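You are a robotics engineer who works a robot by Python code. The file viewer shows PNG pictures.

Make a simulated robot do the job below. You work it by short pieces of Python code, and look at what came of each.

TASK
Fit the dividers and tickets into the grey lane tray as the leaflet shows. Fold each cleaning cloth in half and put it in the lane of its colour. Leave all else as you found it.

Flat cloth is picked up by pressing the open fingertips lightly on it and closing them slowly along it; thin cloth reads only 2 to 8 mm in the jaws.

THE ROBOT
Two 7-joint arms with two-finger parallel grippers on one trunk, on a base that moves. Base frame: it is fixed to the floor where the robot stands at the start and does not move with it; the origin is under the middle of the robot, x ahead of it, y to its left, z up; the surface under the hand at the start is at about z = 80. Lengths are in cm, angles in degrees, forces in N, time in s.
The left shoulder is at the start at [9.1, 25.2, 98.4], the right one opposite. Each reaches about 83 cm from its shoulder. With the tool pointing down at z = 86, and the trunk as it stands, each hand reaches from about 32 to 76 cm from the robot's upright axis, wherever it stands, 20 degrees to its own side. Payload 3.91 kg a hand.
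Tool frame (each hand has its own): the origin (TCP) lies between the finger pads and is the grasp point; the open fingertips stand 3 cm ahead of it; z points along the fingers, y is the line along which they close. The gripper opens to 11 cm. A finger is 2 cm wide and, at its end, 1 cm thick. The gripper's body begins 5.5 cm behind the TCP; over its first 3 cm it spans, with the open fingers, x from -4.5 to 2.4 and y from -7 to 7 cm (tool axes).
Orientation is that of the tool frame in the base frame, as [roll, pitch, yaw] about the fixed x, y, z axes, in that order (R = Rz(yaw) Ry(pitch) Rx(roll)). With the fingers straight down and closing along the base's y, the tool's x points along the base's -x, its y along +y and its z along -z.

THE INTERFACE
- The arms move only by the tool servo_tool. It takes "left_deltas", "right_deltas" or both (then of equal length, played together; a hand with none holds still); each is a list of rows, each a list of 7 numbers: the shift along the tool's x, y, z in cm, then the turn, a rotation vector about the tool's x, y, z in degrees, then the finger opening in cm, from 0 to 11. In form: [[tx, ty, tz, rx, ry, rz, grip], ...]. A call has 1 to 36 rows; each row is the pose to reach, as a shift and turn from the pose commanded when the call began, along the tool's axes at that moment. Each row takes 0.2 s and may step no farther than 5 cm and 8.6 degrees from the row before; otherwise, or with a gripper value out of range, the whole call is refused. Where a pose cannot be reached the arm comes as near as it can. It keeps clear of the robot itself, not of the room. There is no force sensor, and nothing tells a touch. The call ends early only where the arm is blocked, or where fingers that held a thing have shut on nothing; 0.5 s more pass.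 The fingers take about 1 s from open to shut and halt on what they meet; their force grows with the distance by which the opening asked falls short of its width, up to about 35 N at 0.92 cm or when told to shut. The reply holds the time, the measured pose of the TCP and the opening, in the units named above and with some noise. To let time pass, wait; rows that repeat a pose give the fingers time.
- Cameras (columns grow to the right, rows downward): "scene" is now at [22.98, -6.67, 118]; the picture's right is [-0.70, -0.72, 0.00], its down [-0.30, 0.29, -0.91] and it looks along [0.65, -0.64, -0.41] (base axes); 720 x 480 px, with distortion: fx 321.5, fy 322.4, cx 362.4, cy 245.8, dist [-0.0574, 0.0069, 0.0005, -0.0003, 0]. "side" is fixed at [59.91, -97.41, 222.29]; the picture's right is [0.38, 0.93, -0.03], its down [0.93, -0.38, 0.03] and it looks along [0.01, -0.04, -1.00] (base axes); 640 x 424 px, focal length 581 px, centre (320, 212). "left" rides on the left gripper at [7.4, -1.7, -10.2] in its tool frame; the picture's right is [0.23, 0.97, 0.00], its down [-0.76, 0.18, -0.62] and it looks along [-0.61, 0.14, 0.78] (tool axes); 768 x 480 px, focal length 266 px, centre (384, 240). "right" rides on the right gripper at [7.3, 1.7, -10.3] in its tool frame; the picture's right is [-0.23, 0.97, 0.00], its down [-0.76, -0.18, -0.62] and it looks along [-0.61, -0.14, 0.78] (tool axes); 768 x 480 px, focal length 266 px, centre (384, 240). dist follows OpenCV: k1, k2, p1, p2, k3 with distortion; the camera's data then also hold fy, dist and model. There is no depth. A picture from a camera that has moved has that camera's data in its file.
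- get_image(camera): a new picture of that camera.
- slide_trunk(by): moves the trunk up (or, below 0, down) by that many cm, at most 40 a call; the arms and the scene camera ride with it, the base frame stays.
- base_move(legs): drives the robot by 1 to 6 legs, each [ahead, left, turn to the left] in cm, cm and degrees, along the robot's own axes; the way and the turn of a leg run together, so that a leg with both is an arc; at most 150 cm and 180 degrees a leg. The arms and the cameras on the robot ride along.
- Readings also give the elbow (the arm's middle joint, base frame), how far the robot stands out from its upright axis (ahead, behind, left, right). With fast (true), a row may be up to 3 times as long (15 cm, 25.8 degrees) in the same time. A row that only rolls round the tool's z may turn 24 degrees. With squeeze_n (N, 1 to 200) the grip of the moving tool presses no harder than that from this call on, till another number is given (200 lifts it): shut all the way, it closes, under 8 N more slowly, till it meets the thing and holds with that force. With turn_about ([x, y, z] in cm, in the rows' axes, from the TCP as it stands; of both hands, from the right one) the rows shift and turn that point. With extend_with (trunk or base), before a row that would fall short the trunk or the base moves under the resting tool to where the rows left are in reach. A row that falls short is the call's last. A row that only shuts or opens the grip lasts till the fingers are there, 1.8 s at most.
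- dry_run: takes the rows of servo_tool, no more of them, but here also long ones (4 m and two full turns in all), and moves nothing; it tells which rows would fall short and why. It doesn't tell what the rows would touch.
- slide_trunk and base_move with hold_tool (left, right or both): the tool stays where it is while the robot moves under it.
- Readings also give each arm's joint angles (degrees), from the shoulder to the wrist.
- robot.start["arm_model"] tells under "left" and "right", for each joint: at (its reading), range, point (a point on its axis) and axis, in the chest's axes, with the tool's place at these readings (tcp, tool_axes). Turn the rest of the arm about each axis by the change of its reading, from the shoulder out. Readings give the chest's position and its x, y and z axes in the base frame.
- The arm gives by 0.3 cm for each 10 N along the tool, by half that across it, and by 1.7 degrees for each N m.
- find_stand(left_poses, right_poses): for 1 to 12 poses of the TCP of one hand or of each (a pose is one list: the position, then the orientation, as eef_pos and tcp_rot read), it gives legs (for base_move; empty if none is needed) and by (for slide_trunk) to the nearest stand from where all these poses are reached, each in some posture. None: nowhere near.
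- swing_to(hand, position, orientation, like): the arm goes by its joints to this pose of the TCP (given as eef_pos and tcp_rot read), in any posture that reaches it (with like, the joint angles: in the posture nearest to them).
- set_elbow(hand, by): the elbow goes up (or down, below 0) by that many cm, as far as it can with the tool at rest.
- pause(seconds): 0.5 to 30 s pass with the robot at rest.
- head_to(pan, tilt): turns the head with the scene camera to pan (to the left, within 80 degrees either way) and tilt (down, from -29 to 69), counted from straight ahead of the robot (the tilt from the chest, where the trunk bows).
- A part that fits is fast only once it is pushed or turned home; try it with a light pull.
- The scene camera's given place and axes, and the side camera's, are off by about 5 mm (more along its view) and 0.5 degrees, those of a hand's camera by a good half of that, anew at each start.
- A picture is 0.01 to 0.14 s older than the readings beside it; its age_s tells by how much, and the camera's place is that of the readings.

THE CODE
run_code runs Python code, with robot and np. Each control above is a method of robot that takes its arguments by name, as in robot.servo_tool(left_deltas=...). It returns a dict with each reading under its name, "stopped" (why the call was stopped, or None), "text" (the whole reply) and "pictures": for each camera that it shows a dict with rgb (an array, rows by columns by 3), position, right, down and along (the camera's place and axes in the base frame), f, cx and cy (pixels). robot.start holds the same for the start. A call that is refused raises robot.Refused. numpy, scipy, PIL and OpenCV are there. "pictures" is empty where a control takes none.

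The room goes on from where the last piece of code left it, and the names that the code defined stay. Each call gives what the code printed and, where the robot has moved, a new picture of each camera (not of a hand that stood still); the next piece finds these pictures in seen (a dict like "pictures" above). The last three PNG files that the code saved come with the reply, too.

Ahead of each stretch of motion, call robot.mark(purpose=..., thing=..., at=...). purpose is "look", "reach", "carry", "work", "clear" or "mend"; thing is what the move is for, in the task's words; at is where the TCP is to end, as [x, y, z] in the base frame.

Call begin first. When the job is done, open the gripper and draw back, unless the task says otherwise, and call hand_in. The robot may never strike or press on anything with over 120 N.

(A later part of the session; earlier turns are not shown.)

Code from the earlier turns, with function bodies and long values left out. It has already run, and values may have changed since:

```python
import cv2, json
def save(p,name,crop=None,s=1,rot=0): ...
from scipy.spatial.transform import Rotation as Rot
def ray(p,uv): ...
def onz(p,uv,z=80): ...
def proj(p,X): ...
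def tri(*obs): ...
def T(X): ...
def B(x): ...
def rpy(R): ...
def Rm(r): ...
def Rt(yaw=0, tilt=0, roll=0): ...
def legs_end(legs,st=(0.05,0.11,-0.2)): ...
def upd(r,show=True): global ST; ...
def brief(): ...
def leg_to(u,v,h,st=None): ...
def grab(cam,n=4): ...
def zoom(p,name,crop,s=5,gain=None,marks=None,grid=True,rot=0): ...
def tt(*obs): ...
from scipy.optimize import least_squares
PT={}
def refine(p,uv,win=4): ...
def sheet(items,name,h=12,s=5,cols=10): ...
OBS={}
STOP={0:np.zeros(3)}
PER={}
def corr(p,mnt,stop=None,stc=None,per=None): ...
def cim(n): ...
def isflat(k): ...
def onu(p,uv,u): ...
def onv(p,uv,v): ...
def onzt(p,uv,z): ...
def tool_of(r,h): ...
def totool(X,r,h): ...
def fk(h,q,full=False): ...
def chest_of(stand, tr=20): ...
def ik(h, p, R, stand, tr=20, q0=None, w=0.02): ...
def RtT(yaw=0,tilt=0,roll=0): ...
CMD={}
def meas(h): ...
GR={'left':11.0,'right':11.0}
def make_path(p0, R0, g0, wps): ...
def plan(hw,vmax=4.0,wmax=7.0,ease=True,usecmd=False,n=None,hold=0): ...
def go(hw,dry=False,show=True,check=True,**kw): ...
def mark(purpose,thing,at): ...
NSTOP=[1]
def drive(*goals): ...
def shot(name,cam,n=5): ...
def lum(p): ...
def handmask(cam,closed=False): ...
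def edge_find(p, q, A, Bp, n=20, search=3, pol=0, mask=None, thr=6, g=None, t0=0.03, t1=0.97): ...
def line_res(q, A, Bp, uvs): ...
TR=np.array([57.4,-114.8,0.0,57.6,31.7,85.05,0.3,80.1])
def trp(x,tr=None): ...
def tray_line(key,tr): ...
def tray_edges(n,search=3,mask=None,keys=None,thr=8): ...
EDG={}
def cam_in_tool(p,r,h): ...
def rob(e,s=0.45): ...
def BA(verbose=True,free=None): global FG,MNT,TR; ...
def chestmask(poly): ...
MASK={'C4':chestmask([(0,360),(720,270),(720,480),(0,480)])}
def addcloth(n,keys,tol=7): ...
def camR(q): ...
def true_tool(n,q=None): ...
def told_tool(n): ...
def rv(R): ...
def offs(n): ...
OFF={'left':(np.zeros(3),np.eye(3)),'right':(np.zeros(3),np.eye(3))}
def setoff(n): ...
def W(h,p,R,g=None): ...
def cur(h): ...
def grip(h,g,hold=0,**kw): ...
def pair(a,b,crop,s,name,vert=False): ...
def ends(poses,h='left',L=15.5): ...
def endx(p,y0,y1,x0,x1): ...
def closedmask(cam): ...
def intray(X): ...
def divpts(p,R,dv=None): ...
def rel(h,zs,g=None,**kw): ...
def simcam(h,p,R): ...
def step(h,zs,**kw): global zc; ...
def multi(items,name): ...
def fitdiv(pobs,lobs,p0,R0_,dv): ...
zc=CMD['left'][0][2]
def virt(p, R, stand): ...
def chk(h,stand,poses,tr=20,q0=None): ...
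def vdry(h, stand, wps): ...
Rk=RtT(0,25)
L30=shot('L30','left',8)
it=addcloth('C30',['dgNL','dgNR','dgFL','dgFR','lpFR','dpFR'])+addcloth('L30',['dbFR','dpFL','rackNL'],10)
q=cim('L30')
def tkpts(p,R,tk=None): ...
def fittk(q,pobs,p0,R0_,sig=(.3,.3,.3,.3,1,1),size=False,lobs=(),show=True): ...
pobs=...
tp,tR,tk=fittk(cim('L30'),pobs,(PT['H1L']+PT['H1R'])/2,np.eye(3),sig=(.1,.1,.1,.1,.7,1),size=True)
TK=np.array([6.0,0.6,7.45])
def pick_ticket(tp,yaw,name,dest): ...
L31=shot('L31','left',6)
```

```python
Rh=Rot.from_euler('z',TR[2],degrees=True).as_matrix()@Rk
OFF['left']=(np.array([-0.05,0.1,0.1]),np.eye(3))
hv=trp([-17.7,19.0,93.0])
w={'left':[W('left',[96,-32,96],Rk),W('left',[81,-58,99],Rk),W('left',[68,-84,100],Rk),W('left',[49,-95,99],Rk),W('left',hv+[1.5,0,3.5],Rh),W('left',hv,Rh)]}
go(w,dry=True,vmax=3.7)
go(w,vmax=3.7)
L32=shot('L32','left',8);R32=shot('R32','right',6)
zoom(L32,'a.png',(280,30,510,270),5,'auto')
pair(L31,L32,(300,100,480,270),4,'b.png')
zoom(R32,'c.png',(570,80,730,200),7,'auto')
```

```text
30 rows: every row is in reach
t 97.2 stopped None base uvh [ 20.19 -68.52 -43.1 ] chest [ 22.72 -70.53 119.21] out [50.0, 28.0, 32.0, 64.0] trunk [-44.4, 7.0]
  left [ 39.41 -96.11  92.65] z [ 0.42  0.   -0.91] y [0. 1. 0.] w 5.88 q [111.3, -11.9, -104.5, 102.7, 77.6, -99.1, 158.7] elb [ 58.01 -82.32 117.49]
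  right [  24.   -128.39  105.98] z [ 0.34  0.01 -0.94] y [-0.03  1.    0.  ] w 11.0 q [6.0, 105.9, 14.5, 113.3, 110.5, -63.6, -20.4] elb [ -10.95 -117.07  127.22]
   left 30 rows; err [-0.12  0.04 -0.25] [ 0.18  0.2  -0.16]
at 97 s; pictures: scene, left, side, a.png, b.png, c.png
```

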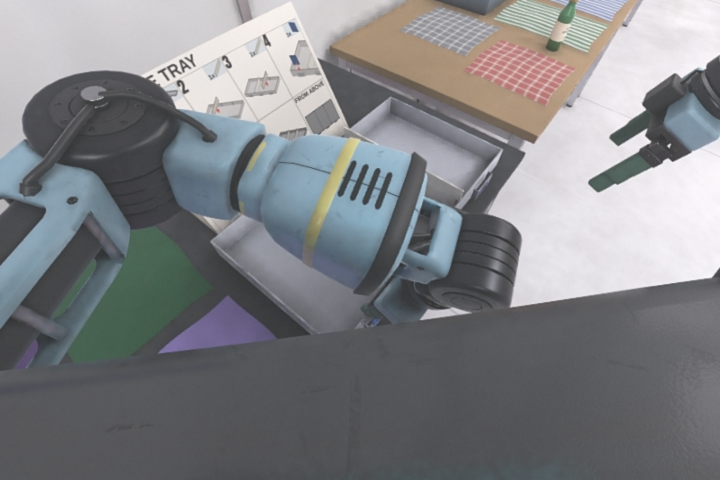

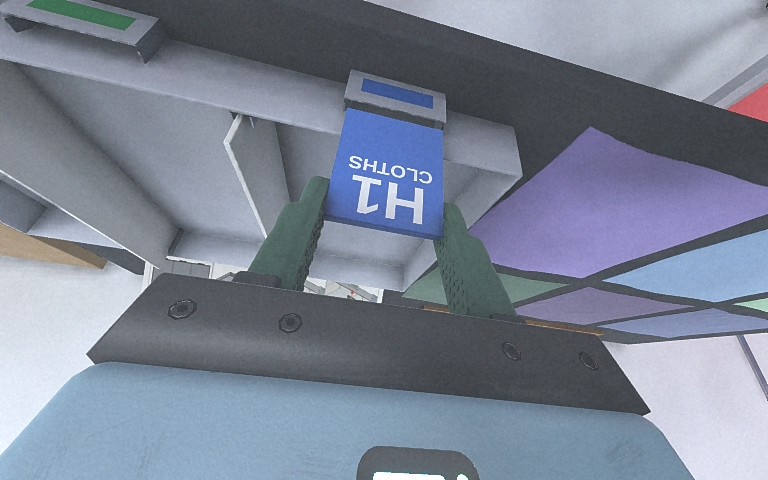

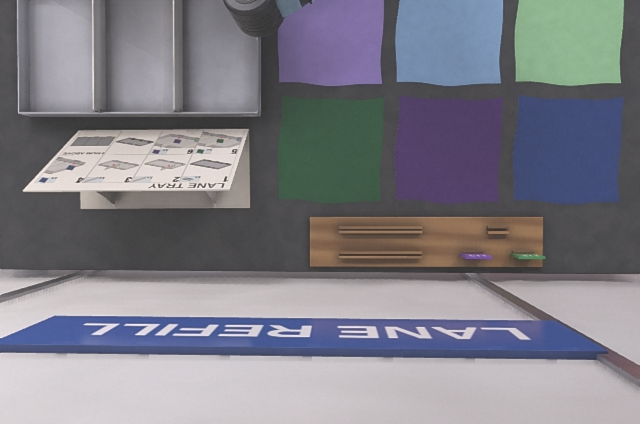

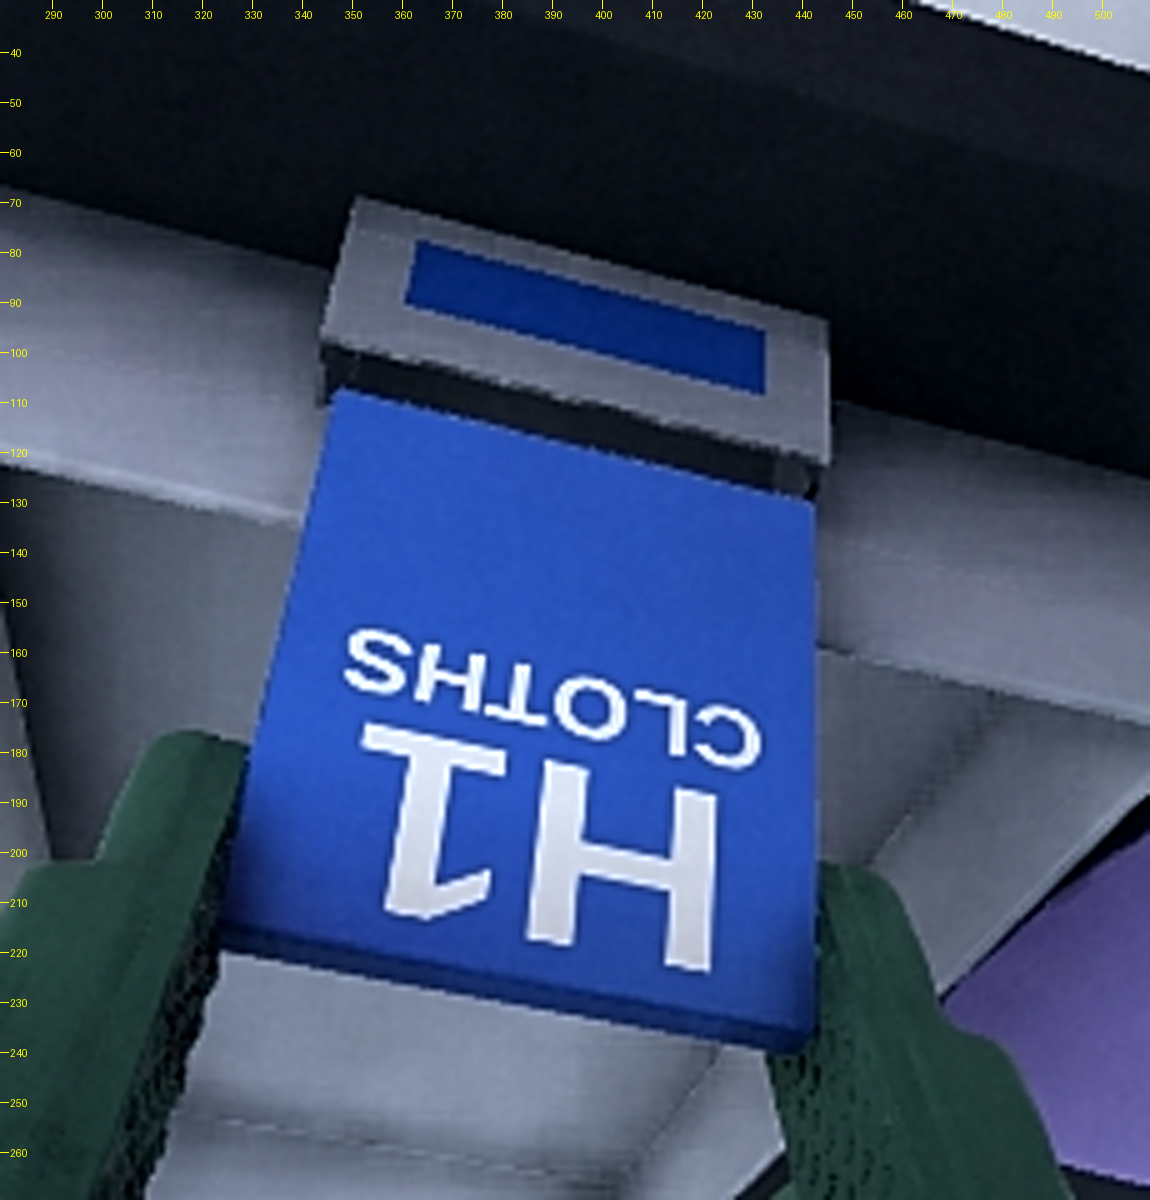

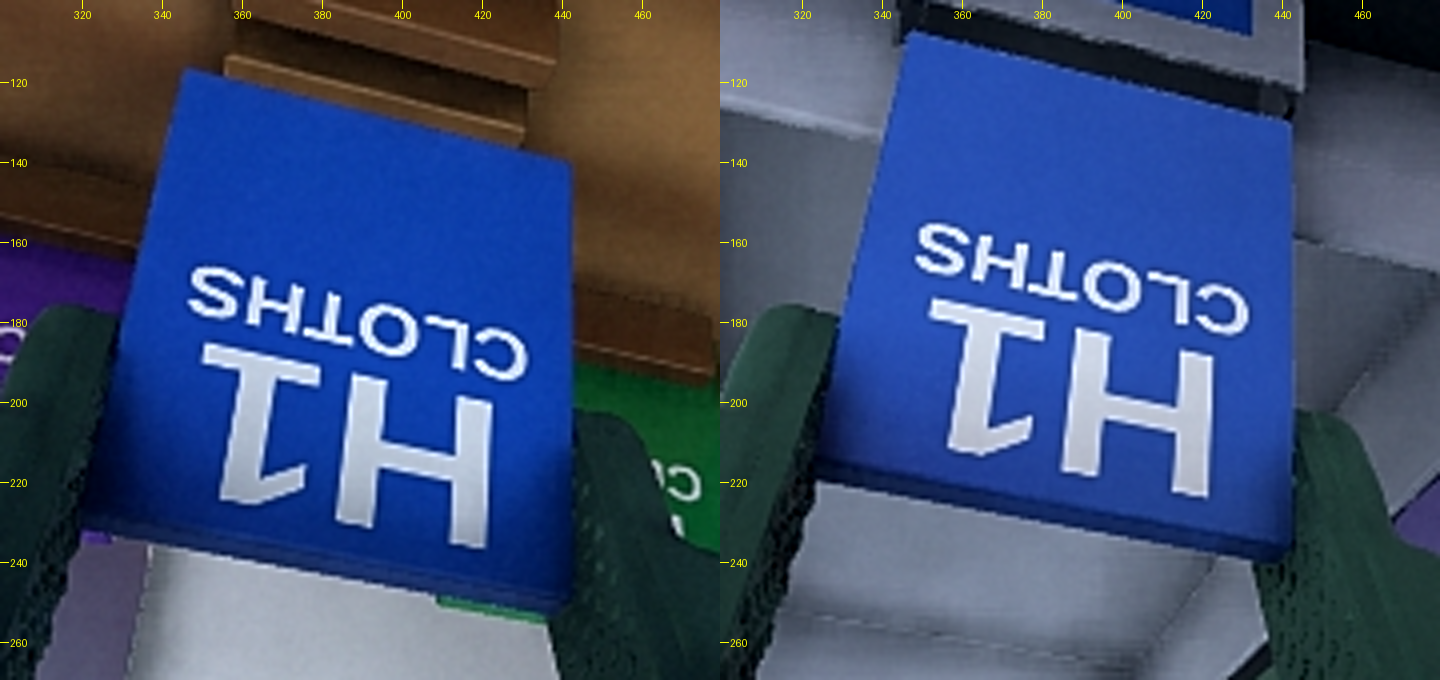

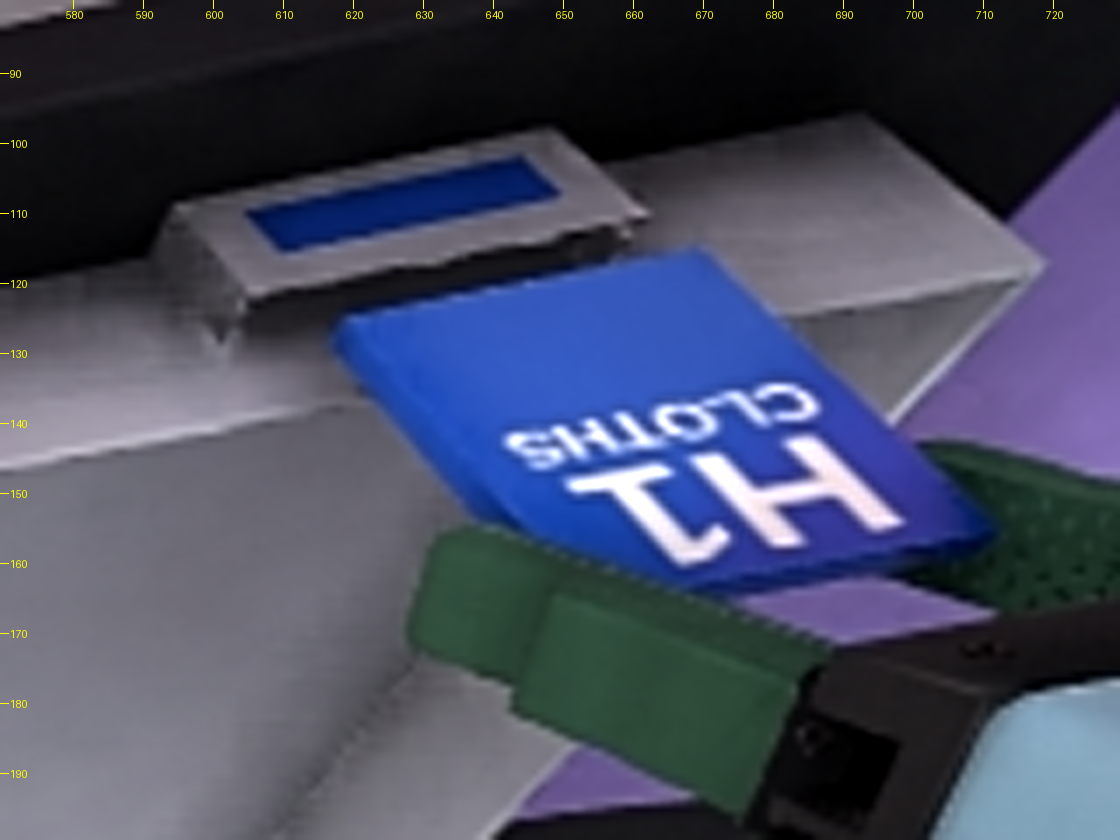

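```python
def tkmask():
    m=np.zeros((480,768),np.uint8)
    cv2.fillPoly(m,[np.array([(0,440),(80,352),(158,265),(235,262),(308,170),(330,170),(340,60),(455,85),(452,195),(480,225),(530,312),(600,328),(660,410),(705,480),(0,480)])],1);return m
PER['L32']=np.zeros(6);PER['R32']=PER['R30'].copy()
it=addcloth('L32',['lpFL','dgNL','lbFR','dpNR'],8)
EDG['L32']=tray_edges('L32',search=5,mask=tkmask())
m=handmask('right');cv2.fillPoly(m,[np.array([(585,90),(665,90),(720,150),(768,150),(768,300),(600,200)])],1)
EDG['R32']=tray_edges('R32',search=3,mask=m)
BA(False);EDG['L32']=tray_edges('L32',search=2,mask=tkmask());BA(False);setoff('L32')
print(TR,PER['L32'],PER['R32'])
q=cim('L32');r_=cim('R32')
for uv in[(350.8,68.6),(445.2,93.3)]: print('holder bottom',intray(onzt(q,uv,TR[7])))
for uv in[(343.3,97.5),(445.7,122.3)]: print('holder top',intray(onzt(q,uv,83.0)))
for a,b in[((343.3,97.5),(604.3,122)),((445.7,122.3),(662.3,110.3)),((346.3,107),(619,124.5)),((441.8,129.8),(670,114.5)),((442,235.3),(711.5,154.5))]:
    X,e=tt((q,a),(r_,b));print('tri',intray(X),e)
pobs=[('fBR',(346.3,107)),('fBL',(441.8,129.8)),('fTR',(323.3,213.3)),('fTL',(442,235.3)),('bTR',(323.0,219.7)),('bTL',(439,240.3))]
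p,R=cur('left');tp,tR,_=fittk(q,pobs,p+[0.6,0,-0.7],np.eye(3),sig=(.5,.3,.6,.6,3,1.5))
print({k:intray(v) for k,v in tkpts(tp,tR).items()},p)
zoom(L32,'a.png',(0,0,768,330),2,None,marks=np.vstack(list(EDG['L32'].values())))
```

```text
lpFL [580.03 278.93] [580.77 277.88]
dgNL [568.03 284.95] [568.6 283.6]
lbFR [600.07 281.28] [601.54 280.14]
dpNR [587.14 287.32] [588.32 286.25]
left off [-0.04  0.05  0.16] [-0.18 -0.14 -0.  ]
[  57.24 -115.01    0.14   57.74   31.99   84.86    0.37   80.08] [-0.25 -0.13  0.04  0.13 -0.05  0.15] [-0.01  0.12 -0.   -0.09  0.03 -0.24]
holder bottom [-17.15  15.63  80.08]
holder bottom [-17.17  22.48  80.08]
holder top [-17.02  15.6   83.  ]
holder top [-17.07  22.53  83.  ]
tri [-17.06  15.6   83.  ] [0.03, 0.03]
tri [-17.22  22.48  83.15] [0.03, 0.03]
tri [-17.92  16.03  84.91] [0.02, 0.02]
tri [-17.96  21.87  84.94] [0.01, 0.01]
tri [-17.81  21.9   92.2 ] [0.0, 0.0]
ticket top [ 40.01 -95.97  92.  ] rot [-0.54  1.08 -0.16] size [6.   0.6  7.45] res 0.8
{'fTL': array([-17.47,  22.08,  91.98]), 'fTR': array([-17.5 ,  16.08,  92.04]), 'fBL': array([-17.61,  22.01,  84.53]), 'fBR': array([-17.64,  16.01,  84.59]), 'bTL': array([-16.87,  22.08,  91.97]), 'bTR': array([-16.9 ,  16.08,  92.02]), 'bBL': array([-17.01,  22.01,  84.52]), 'bBR': array([-17.04,  16.01,  84.58])} [ 39.37 -96.06  92.81]
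at 97 s; pictures: a.png
```

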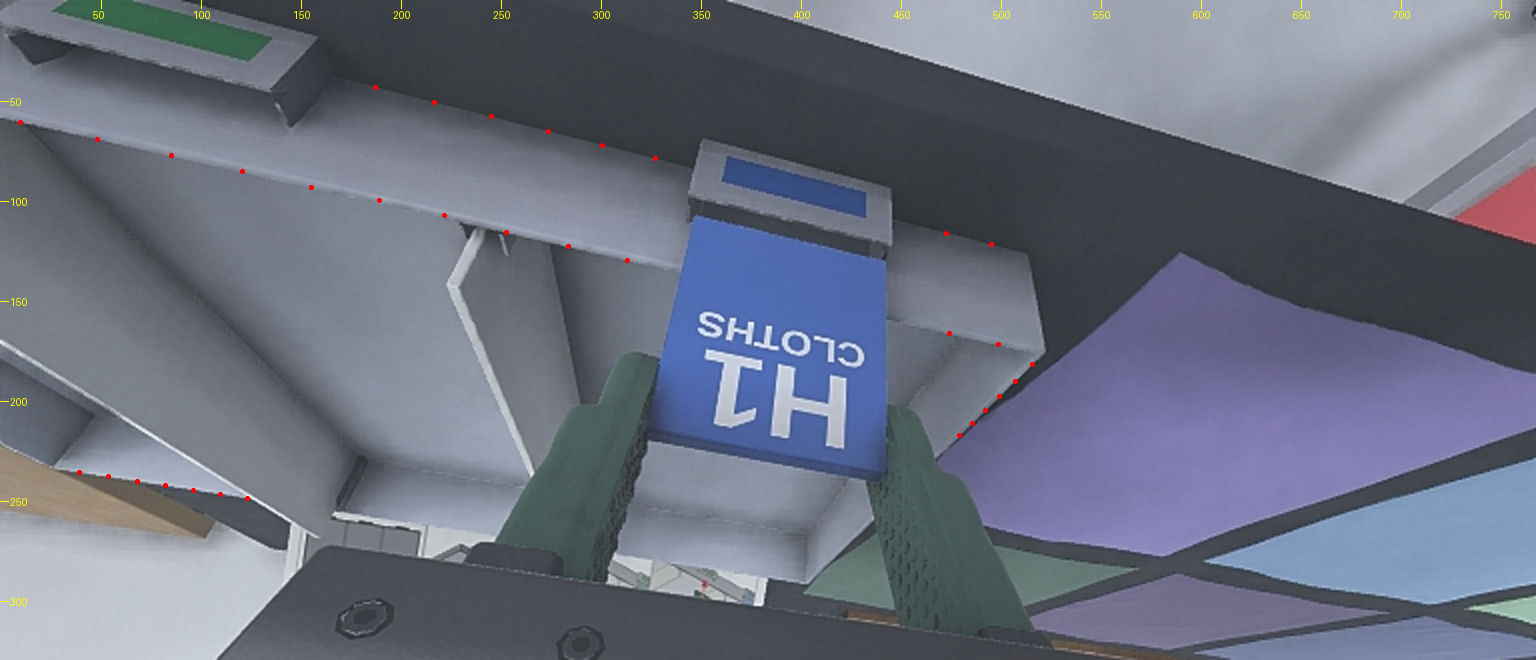

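```python
mark('work','blue ticket',[40.3,-96,88.4])
p,R=meas('left');Q=Rot.from_euler('y',-0.8,degrees=True).as_matrix()
go({'left':[(p+[0.94,0.06,-1.35],Q@R,0)]},n=4)
L33=shot('L33','left',6);R33=shot('R33','right',6)
zoom(L33,'a.png',(310,70,490,180),7,'auto')
zoom(R33,'c.png',(580,85,710,170),10,'auto')
```

```text
t 98.4 stopped None base uvh [ 20.2  -68.53 -43.1 ] chest [ 22.68 -70.48 119.42] out [50.0, 28.0, 32.0, 64.0] trunk [-44.4, 7.0]
  left [ 40.38 -96.01  91.31] z [ 0.43  0.   -0.9 ] y [-0.  1.  0.] w 5.88 q [110.6, -11.3, -107.1, 102.5, 76.1, -97.3, 158.4] elb [ 58.24 -82.12 117.41]
  right [  24.   -128.39  105.97] z [ 0.34  0.01 -0.94] y [-0.03  1.    0.  ] w 11.0 q [5.3, 106.1, 14.5, 113.2, 110.5, -63.1, -20.5] elb [ -10.94 -117.11  127.4 ]
   left 4 rows; err [0.03 0.04 0.01] [-0.09  0.1   0.06]
at 98 s; pictures: scene, left, side, a.png, c.png
```

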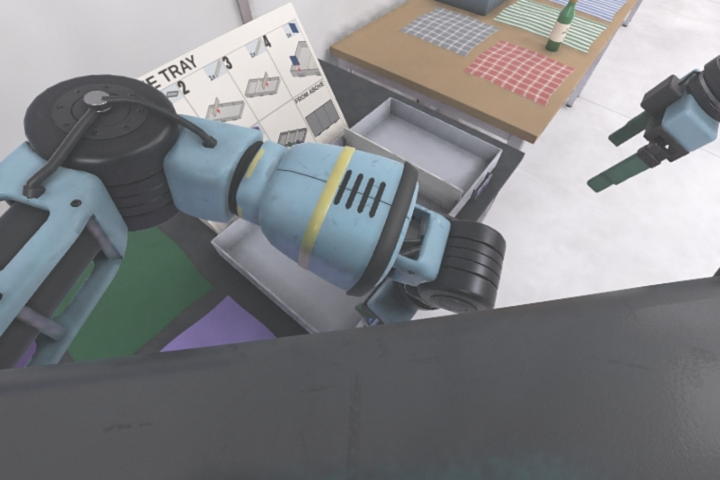

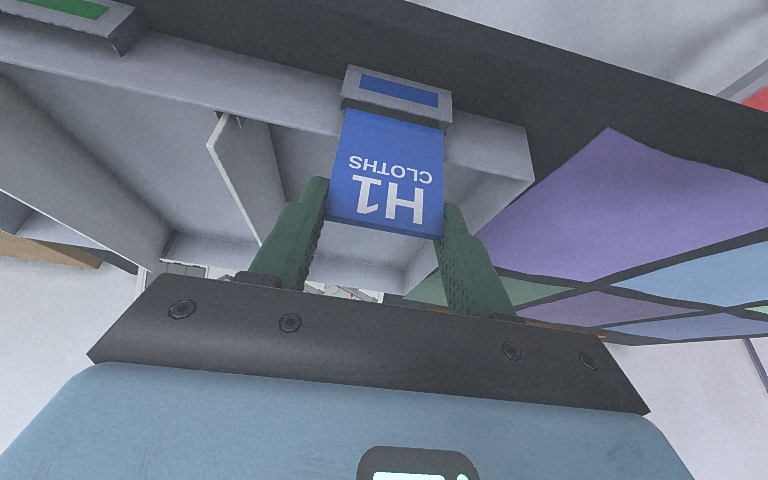

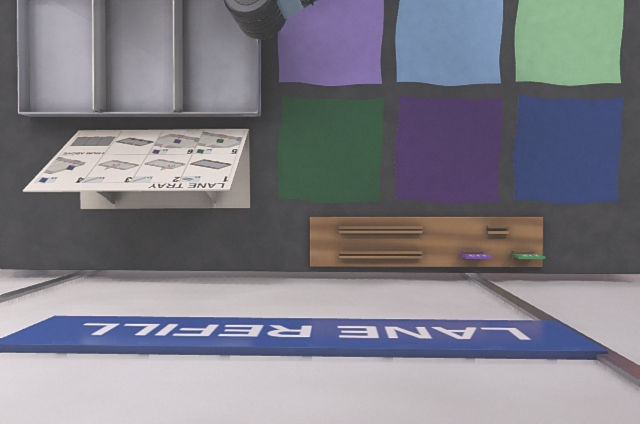

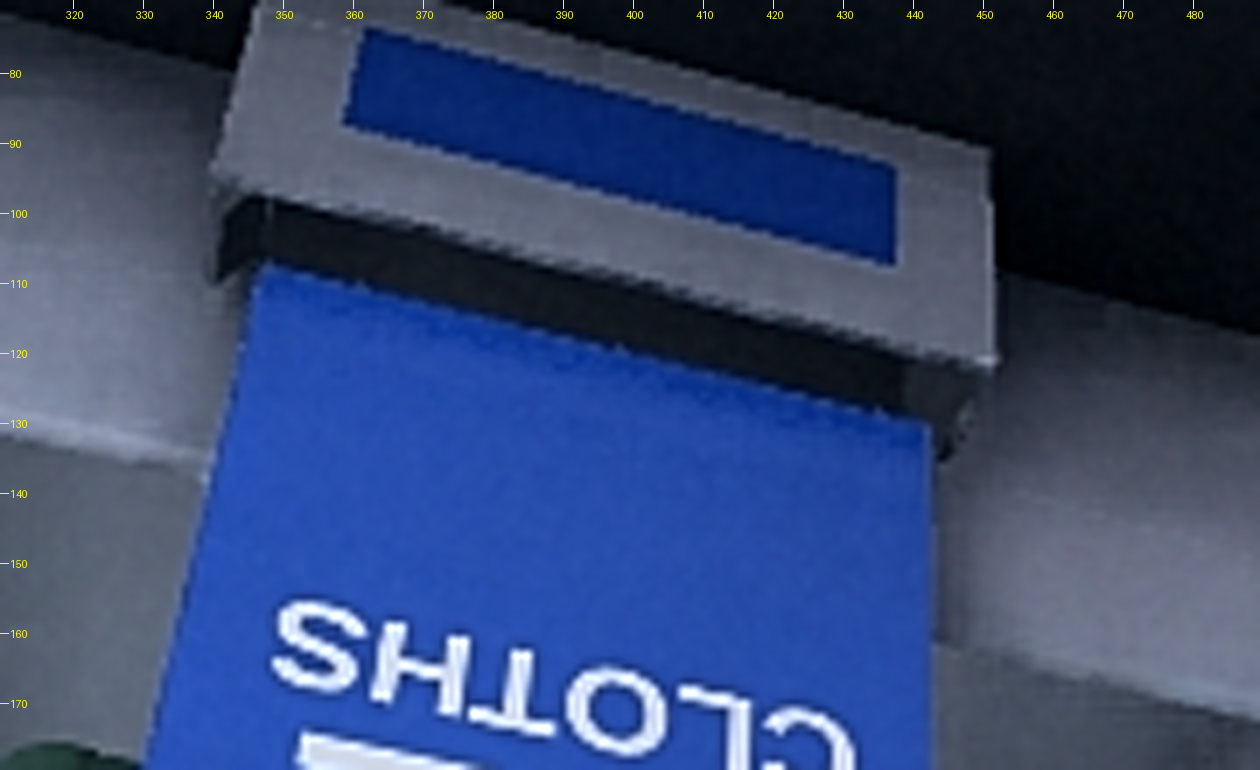

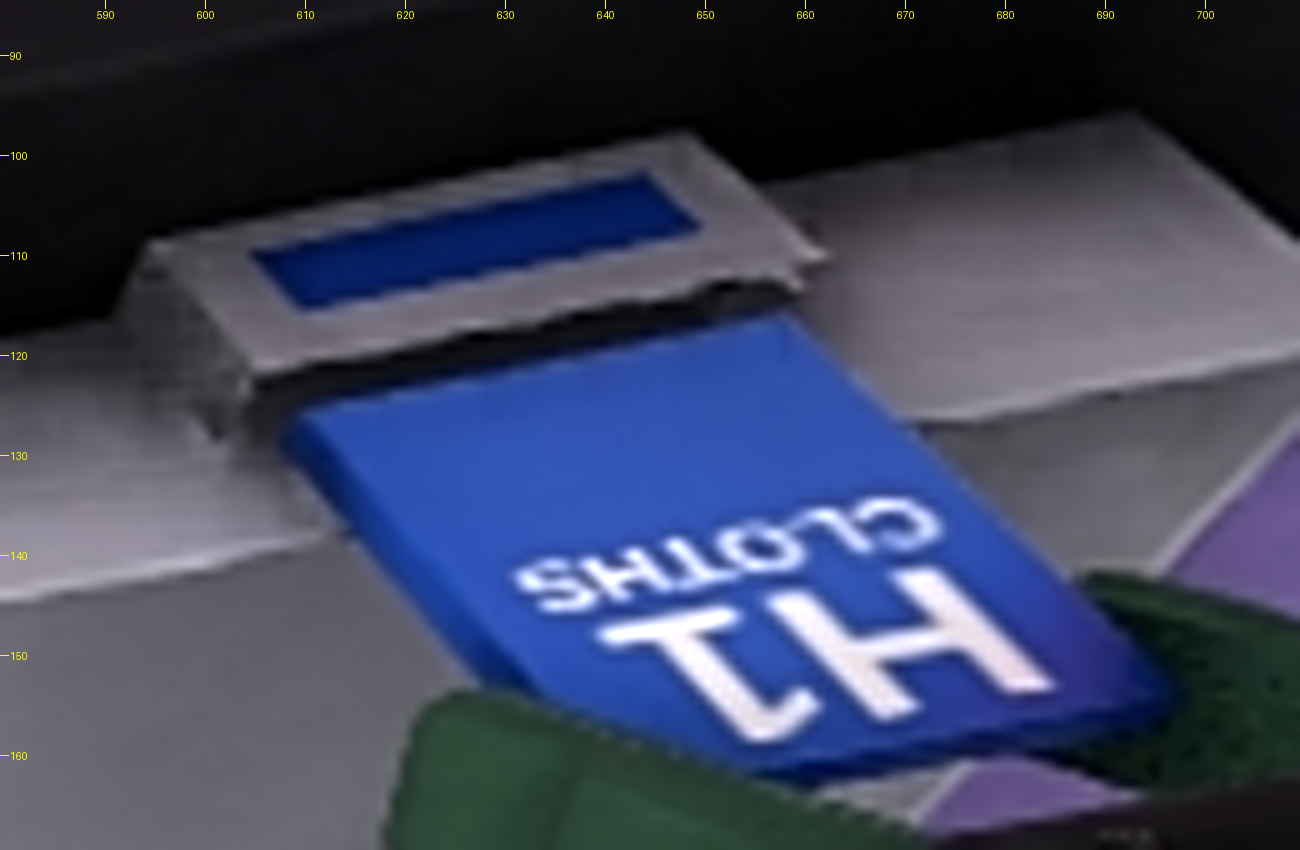

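```python
PER['L33']=PER['L32'].copy();PER['R33']=PER['R32'].copy()
EDG['L33']=tray_edges('L33',search=2,mask=tkmask());EDG['R33']=tray_edges('R33',search=2,mask=m)
for k,o in {'h1TR':{'L32':(343.3,97.5),'R32':(604.3,122),'L33':(339.2,94.3),'R33':(604.3,122)},'h1TL':{'L32':(445.7,122.3),'R32':(662.3,110.3),'L33':(452,122),'R33':(662.3,110.3)}}.items():
    PT[k]=tt(*[(cim(n),uv) for n,uv in o.items()])[0]
    for n,uv in o.items(): OBS[(n,k)]=np.array(uv)
BA(False);setoff('L33')
q=cim('L33');r_=cim('R33')
print(intray(PT['h1TR']),intray(PT['h1TL']))
for a,b in[((340.3,110),(601,129)),((346.3,107),(609.5,125.5)),((441.8,129.9),(658.3,115.5))]:
    X,e=tt((q,a),(r_,b));print('tri',intray(X),e)
p,R=cur('left');tp,tR,_=fittk(q,pobs,p+[0.6,0,-0.7],np.eye(3),sig=(.5,.3,.6,.6,3,1.5))
print({k:intray(v) for k,v in tkpts(tp,tR).items() if k[0]=='f'},p)
```

```text
left off [-0.01  0.08  0.15] [-0.16 -0.11 -0.03]
[-17.03  15.61  82.97] [-17.18  22.5   83.12]
tri [-15.94  15.72  82.93] [0.03, 0.03]
tri [-16.75  16.14  83.5 ] [0.0, 0.0]
tri [-16.83  22.01  83.53] [0.01, 0.01]
ticket top [ 41.02 -95.84  90.65] rot [-0.62  0.39 -0.13] size [6.   0.6  7.45] res 0.8
{'fTL': array([-16.47,  22.21,  90.62]), 'fTR': array([-16.49,  16.21,  90.68]), 'fBL': array([-16.52,  22.13,  83.17]), 'fBR': array([-16.54,  16.13,  83.23])} [ 40.36 -95.93  91.46]
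at 98 s; pictures: none, as the robot has not moved
```

```python
def stepv(h,zs,g=None,**kw):
    global zc
    p,R=meas(h);dn=R.T@np.array([0,0,-1.]);g=GR[h] if g is None else g
    r=robot.servo_tool(**{h+'_deltas':[[float(x) for x in dn*z]+[0,0,0,g] for z in zs]},**kw);upd(r,False);zc-=zs[-1];GR[h]=g
    p,R=meas(h);print(f'cmd {zc:.2f} meas {p[2]:.2f} give {p[2]-zc:.2f}',p[:2],rv(R@Rk.T),'w',r[h+'_width'],r['stopped']);return r
zc=CMD['left'][0][2]
stepv('left',[0.3,0.7,1.2,1.8,2.4,2.9,3.3,3.6])
L34=shot('L34','left',6);R34=shot('R34','right',6)
pair(L33,L34,(300,50,490,260),3.8,'a.png')
zoom(R34,'c.png',(580,85,710,170),10,'auto')
```

```text
cmd 87.70 meas 88.74 give 1.04 [ 40.31 -96.05] [ 0.36 -1.4   0.07] w 5.88 None
at 100 s; pictures: scene, left, side, a.png, c.png
```

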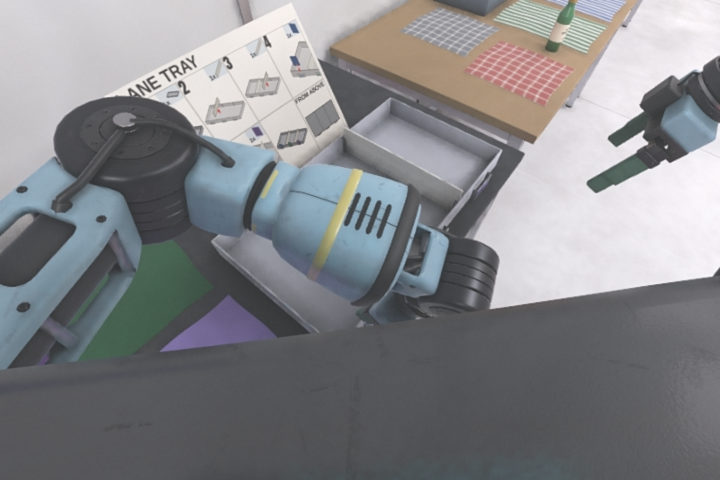

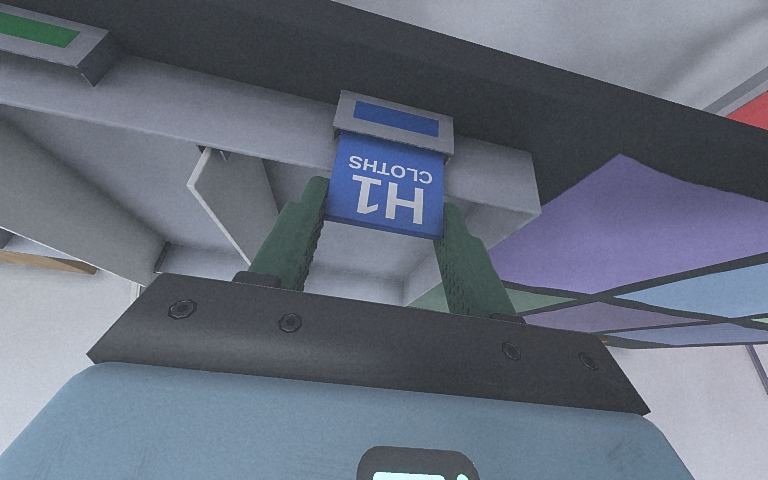

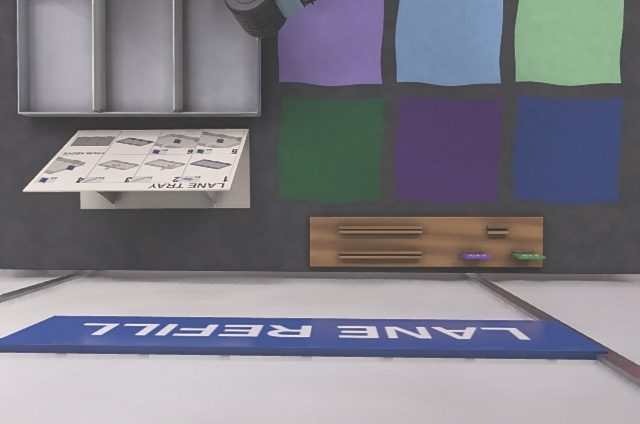

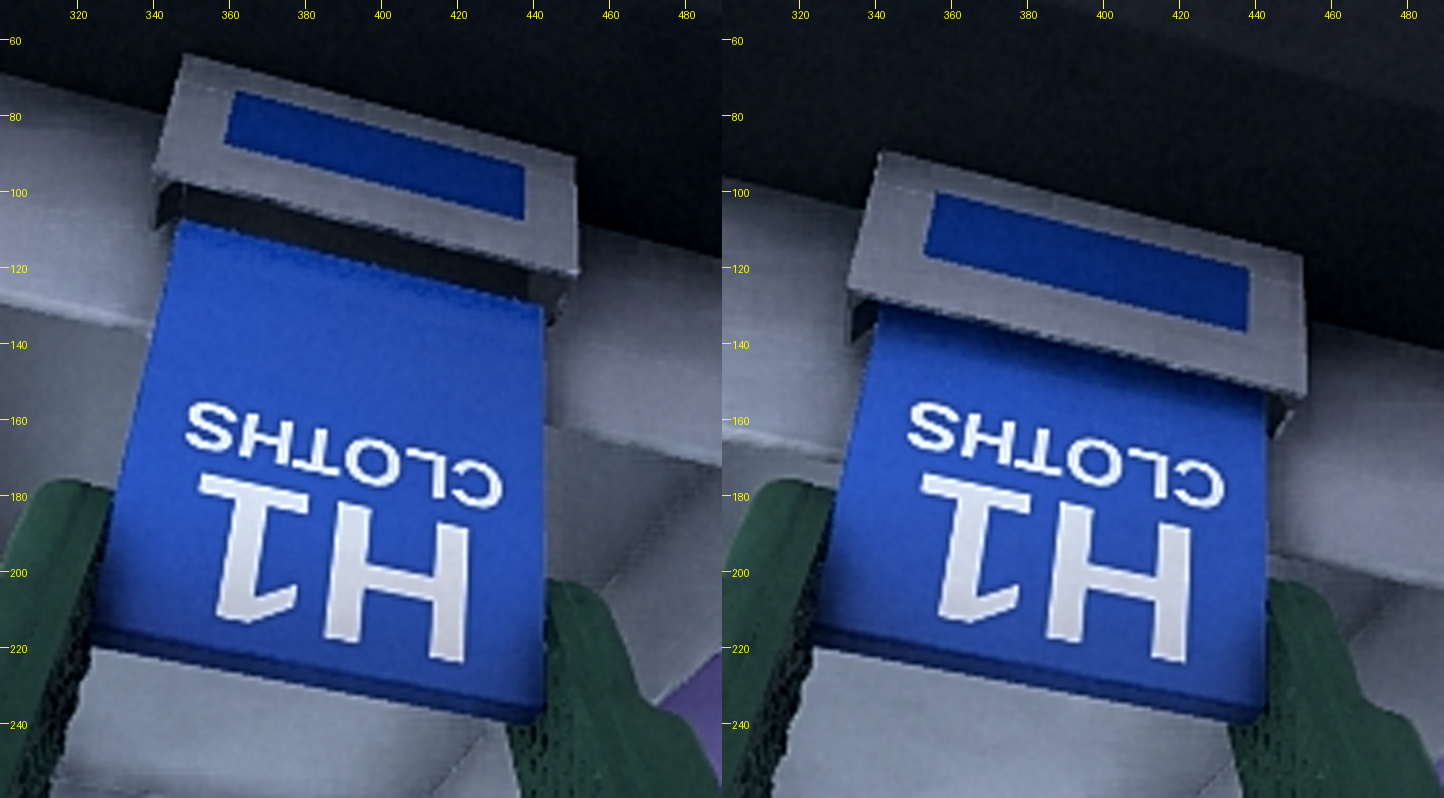

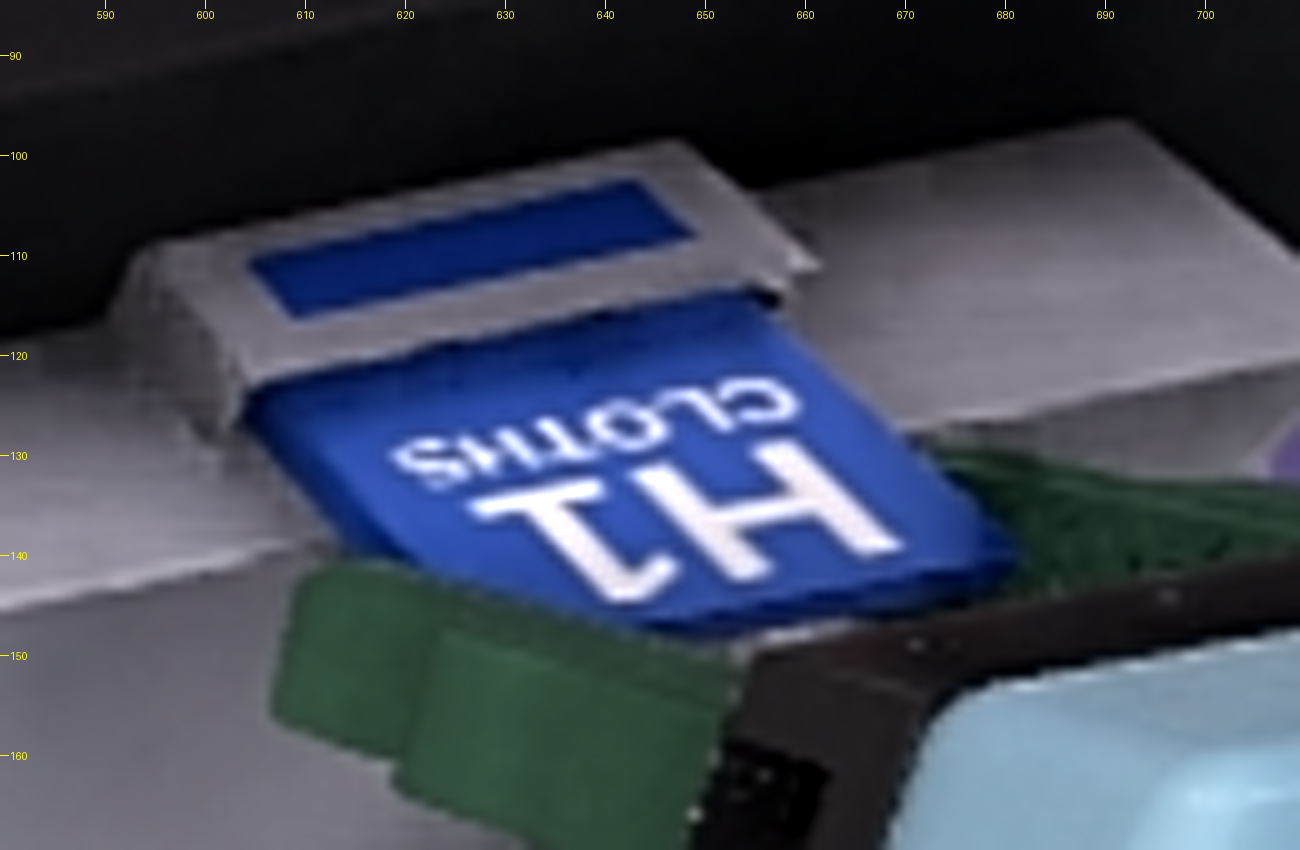

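```python
stepv('left',[-0.5,-0.92])
L35=grab('left',4)
stepv('left',[0,0,-0.15,-0.35,-0.55],squeeze_n=2)
L36=grab('left',4)
pair(L35,L36,(300,50,490,260),3.8,'a.png')
```

```text
cmd 88.62 meas 88.76 give 0.14 [ 40.32 -96.04] [ 0.18 -0.9  -0.01] w 5.88 None
cmd 89.17 meas 89.15 give -0.02 [ 40.39 -96.03] [ 0.18 -1.   -0.01] w 5.96 None
at 102 s; pictures: scene, left, side, a.png
```

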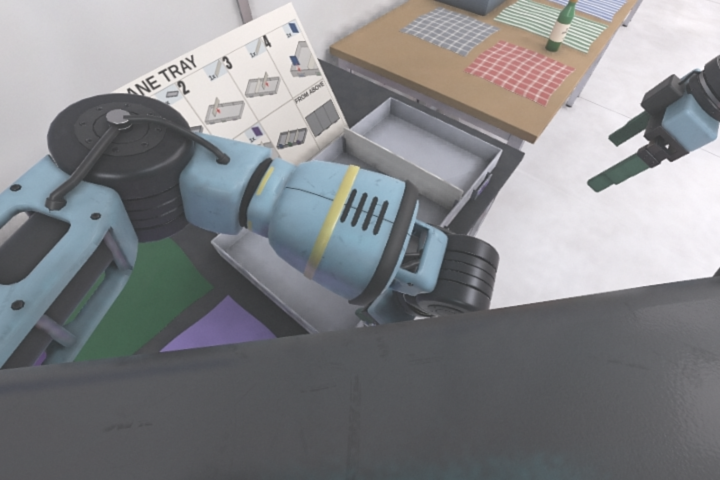

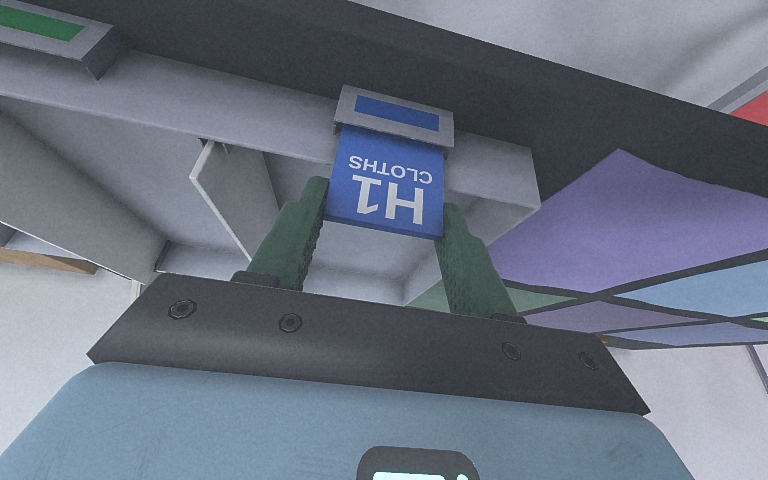

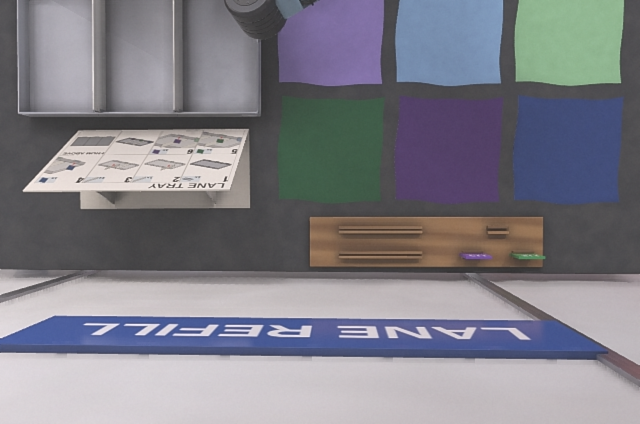

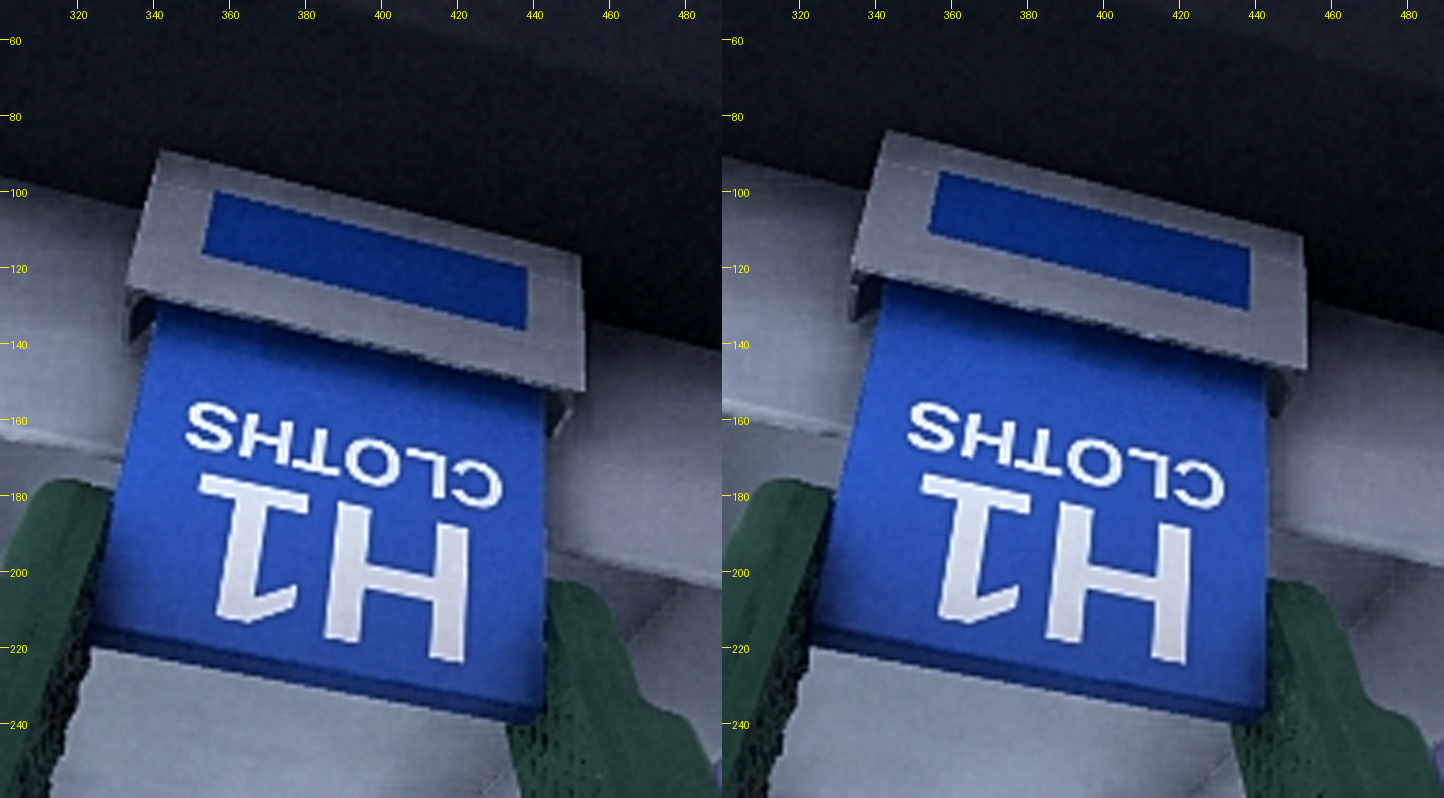

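```python
stepv('left',[0.3,0.6,0.8],squeeze_n=200)
def release_ticket(name,back):
    p,R=meas('left');mark('clear',name,p+[2,3,9])
    dn=R.T@np.array([0,0,-1.])
    rows=[[float(x) for x in -dn*back]+[0,0,0,0],[float(x) for x in -dn*back]+[0,0,0,7.4]]
    for z in (1.0,2.8,5,7):
        rows.append([float(x) for x in -dn*(back+z)]+[0,0,0,7.8])
    r=robot.servo_tool(left_deltas=rows);GR['left']=7.8;upd(r)
release_ticket('blue ticket',0.3)
L37=shot('L37','left',4);R37=shot('R37','right',4)
zoom(R37,'c.png',(580,85,710,170),8,'auto')
vdry('left',(26,-66,-43),[([66,-86,101],Rk),([81,-57,101],Rk),([102,-23,95],Rk),([105.7,-23,88.7],Rk),([102,-25,96],Rk),([81,-58,99],Rk),([70,-80,100],Rk)])
```

```text
cmd 88.37 meas 88.74 give 0.37 [ 40.34 -96.02] [ 0.18 -1.3  -0.01] w 5.88 None
t 105.2 stopped None base uvh [ 20.19 -68.52 -43.1 ] chest [ 22.71 -70.52 119.28] out [50.0, 28.0, 32.0, 64.0] trunk [-44.4, 7.0]
  left [ 40.5  -96.06  95.65] z [ 0.43  0.01 -0.9 ] y [-0.    1.    0.01] w 7.77 q [114.2, -10.2, -101.7, 104.2, 80.1, -101.4, 157.4] elb [ 58.8  -81.89 119.4 ]
  right [  24.02 -128.38  105.97] z [ 0.34  0.01 -0.94] y [-0.03  1.    0.  ] w 11.0 q [5.7, 106.0, 14.5, 113.3, 110.5, -63.4, -20.4] elb [ -10.95 -117.09  127.3 ]
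(26, -66, -43) every row is in reach
at 105 s; pictures: scene, left, side, c.png
```

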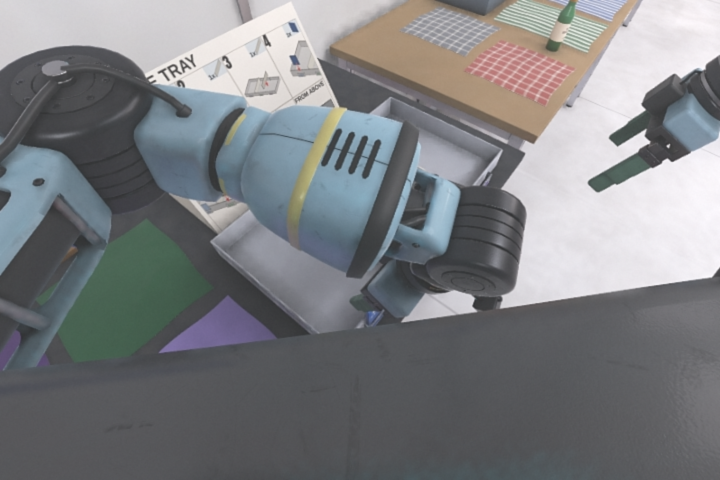

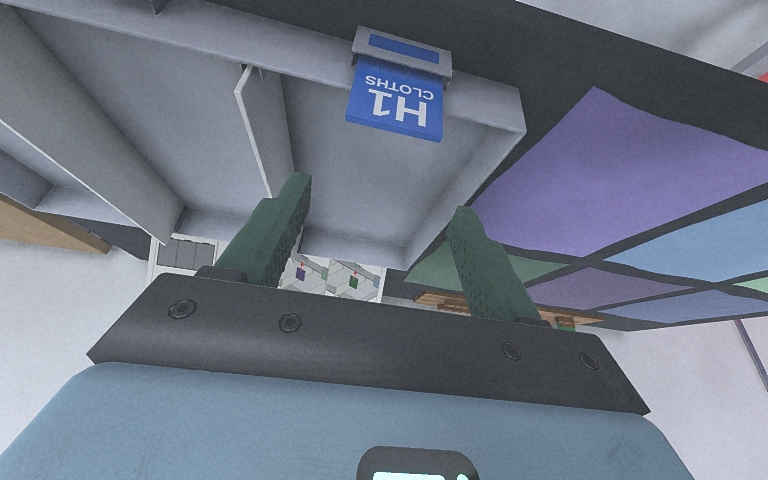

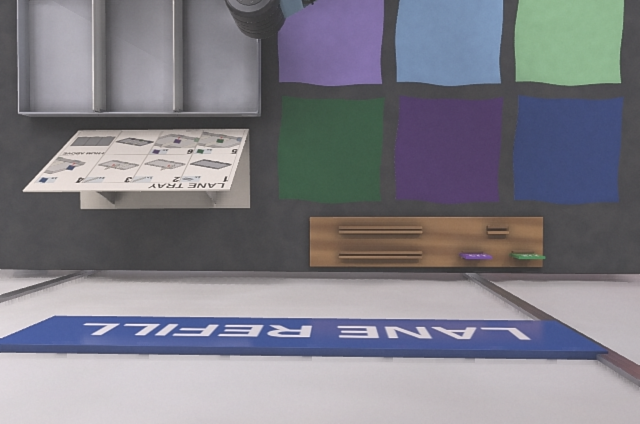

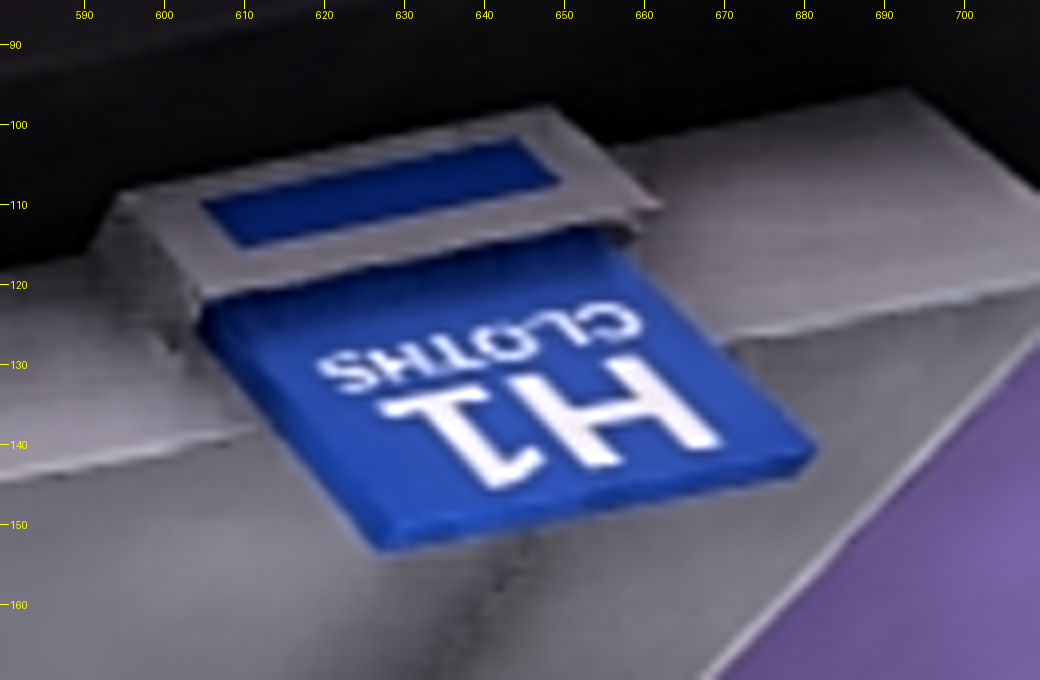

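```python
mark('reach','green ticket',[105.7,-22.95,88.3])
drive((26,-66,-43))
OFF['left']=(np.array([-0.15,-0.15,0.03]),np.eye(3))
w={'left':[W('left',[68,-84,100],Rk,8),W('left',[85,-54,100],Rk,8.2),W('left',[102.4,-22.95,95],Rk,8.5)]}
go(w,dry=True);go(w)
L40=shot('L40','left',8);C40=shot('C40','scene',5)
PER['L40']=PER['L30'].copy();PER['C40']=PER['C30'].copy()
q=cim('L40')
zoom(L40,'a.png',(250,80,475,225),6,'auto',marks=[proj(q,B(PT[k])) for k in('H2L','H2R','H3L','H3R')])
```

```text
t 106.7 stopped None base uvh [ 26.67 -65.79 -43.1 ] chest [ 28.57 -67.91 119.29] out [50.0, 28.0, 32.0, 64.0] trunk [-44.4, 7.0]
  left [ 46.36 -93.44  95.64] z [ 0.43  0.01 -0.9 ] y [-0.    1.    0.01] w 7.77 q [114.2, -10.3, -101.7, 104.2, 80.1, -101.4, 157.5] elb [ 64.62 -79.24 119.4 ]
  right [  29.94 -125.76  105.99] z [ 0.34  0.01 -0.94] y [-0.03  1.    0.  ] w 11.0 q [5.7, 106.0, 14.5, 113.3, 110.5, -63.4, -20.4] elb [  -5.07 -114.54  127.29]
26 rows: every row is in reach
t 112.3 stopped None base uvh [ 26.7  -65.77 -43.1 ] chest [ 28.53 -67.9  119.33] out [50.0, 28.0, 89.0, 64.0] trunk [-44.4, 7.0]
  left [102.54 -22.75  94.98] z [ 0.42 -0.   -0.91] y [ 0.  1. -0.] w 8.38 q [132.6, 109.4, -111.7, 71.6, 80.9, -61.4, 7.7] elb [ 63.78 -22.07 114.49]
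  right [  29.92 -125.75  105.99] z [ 0.34  0.01 -0.94] y [-0.03  1.    0.  ] w 11.0 q [5.6, 106.0, 14.4, 113.3, 110.5, -63.3, -20.4] elb [  -5.   -114.49  127.3 ]
   left 26 rows; err [-0.01  0.05  0.01] [-0.09  0.   -0.04]
at 112 s; pictures: scene, right, left, side, a.png
```

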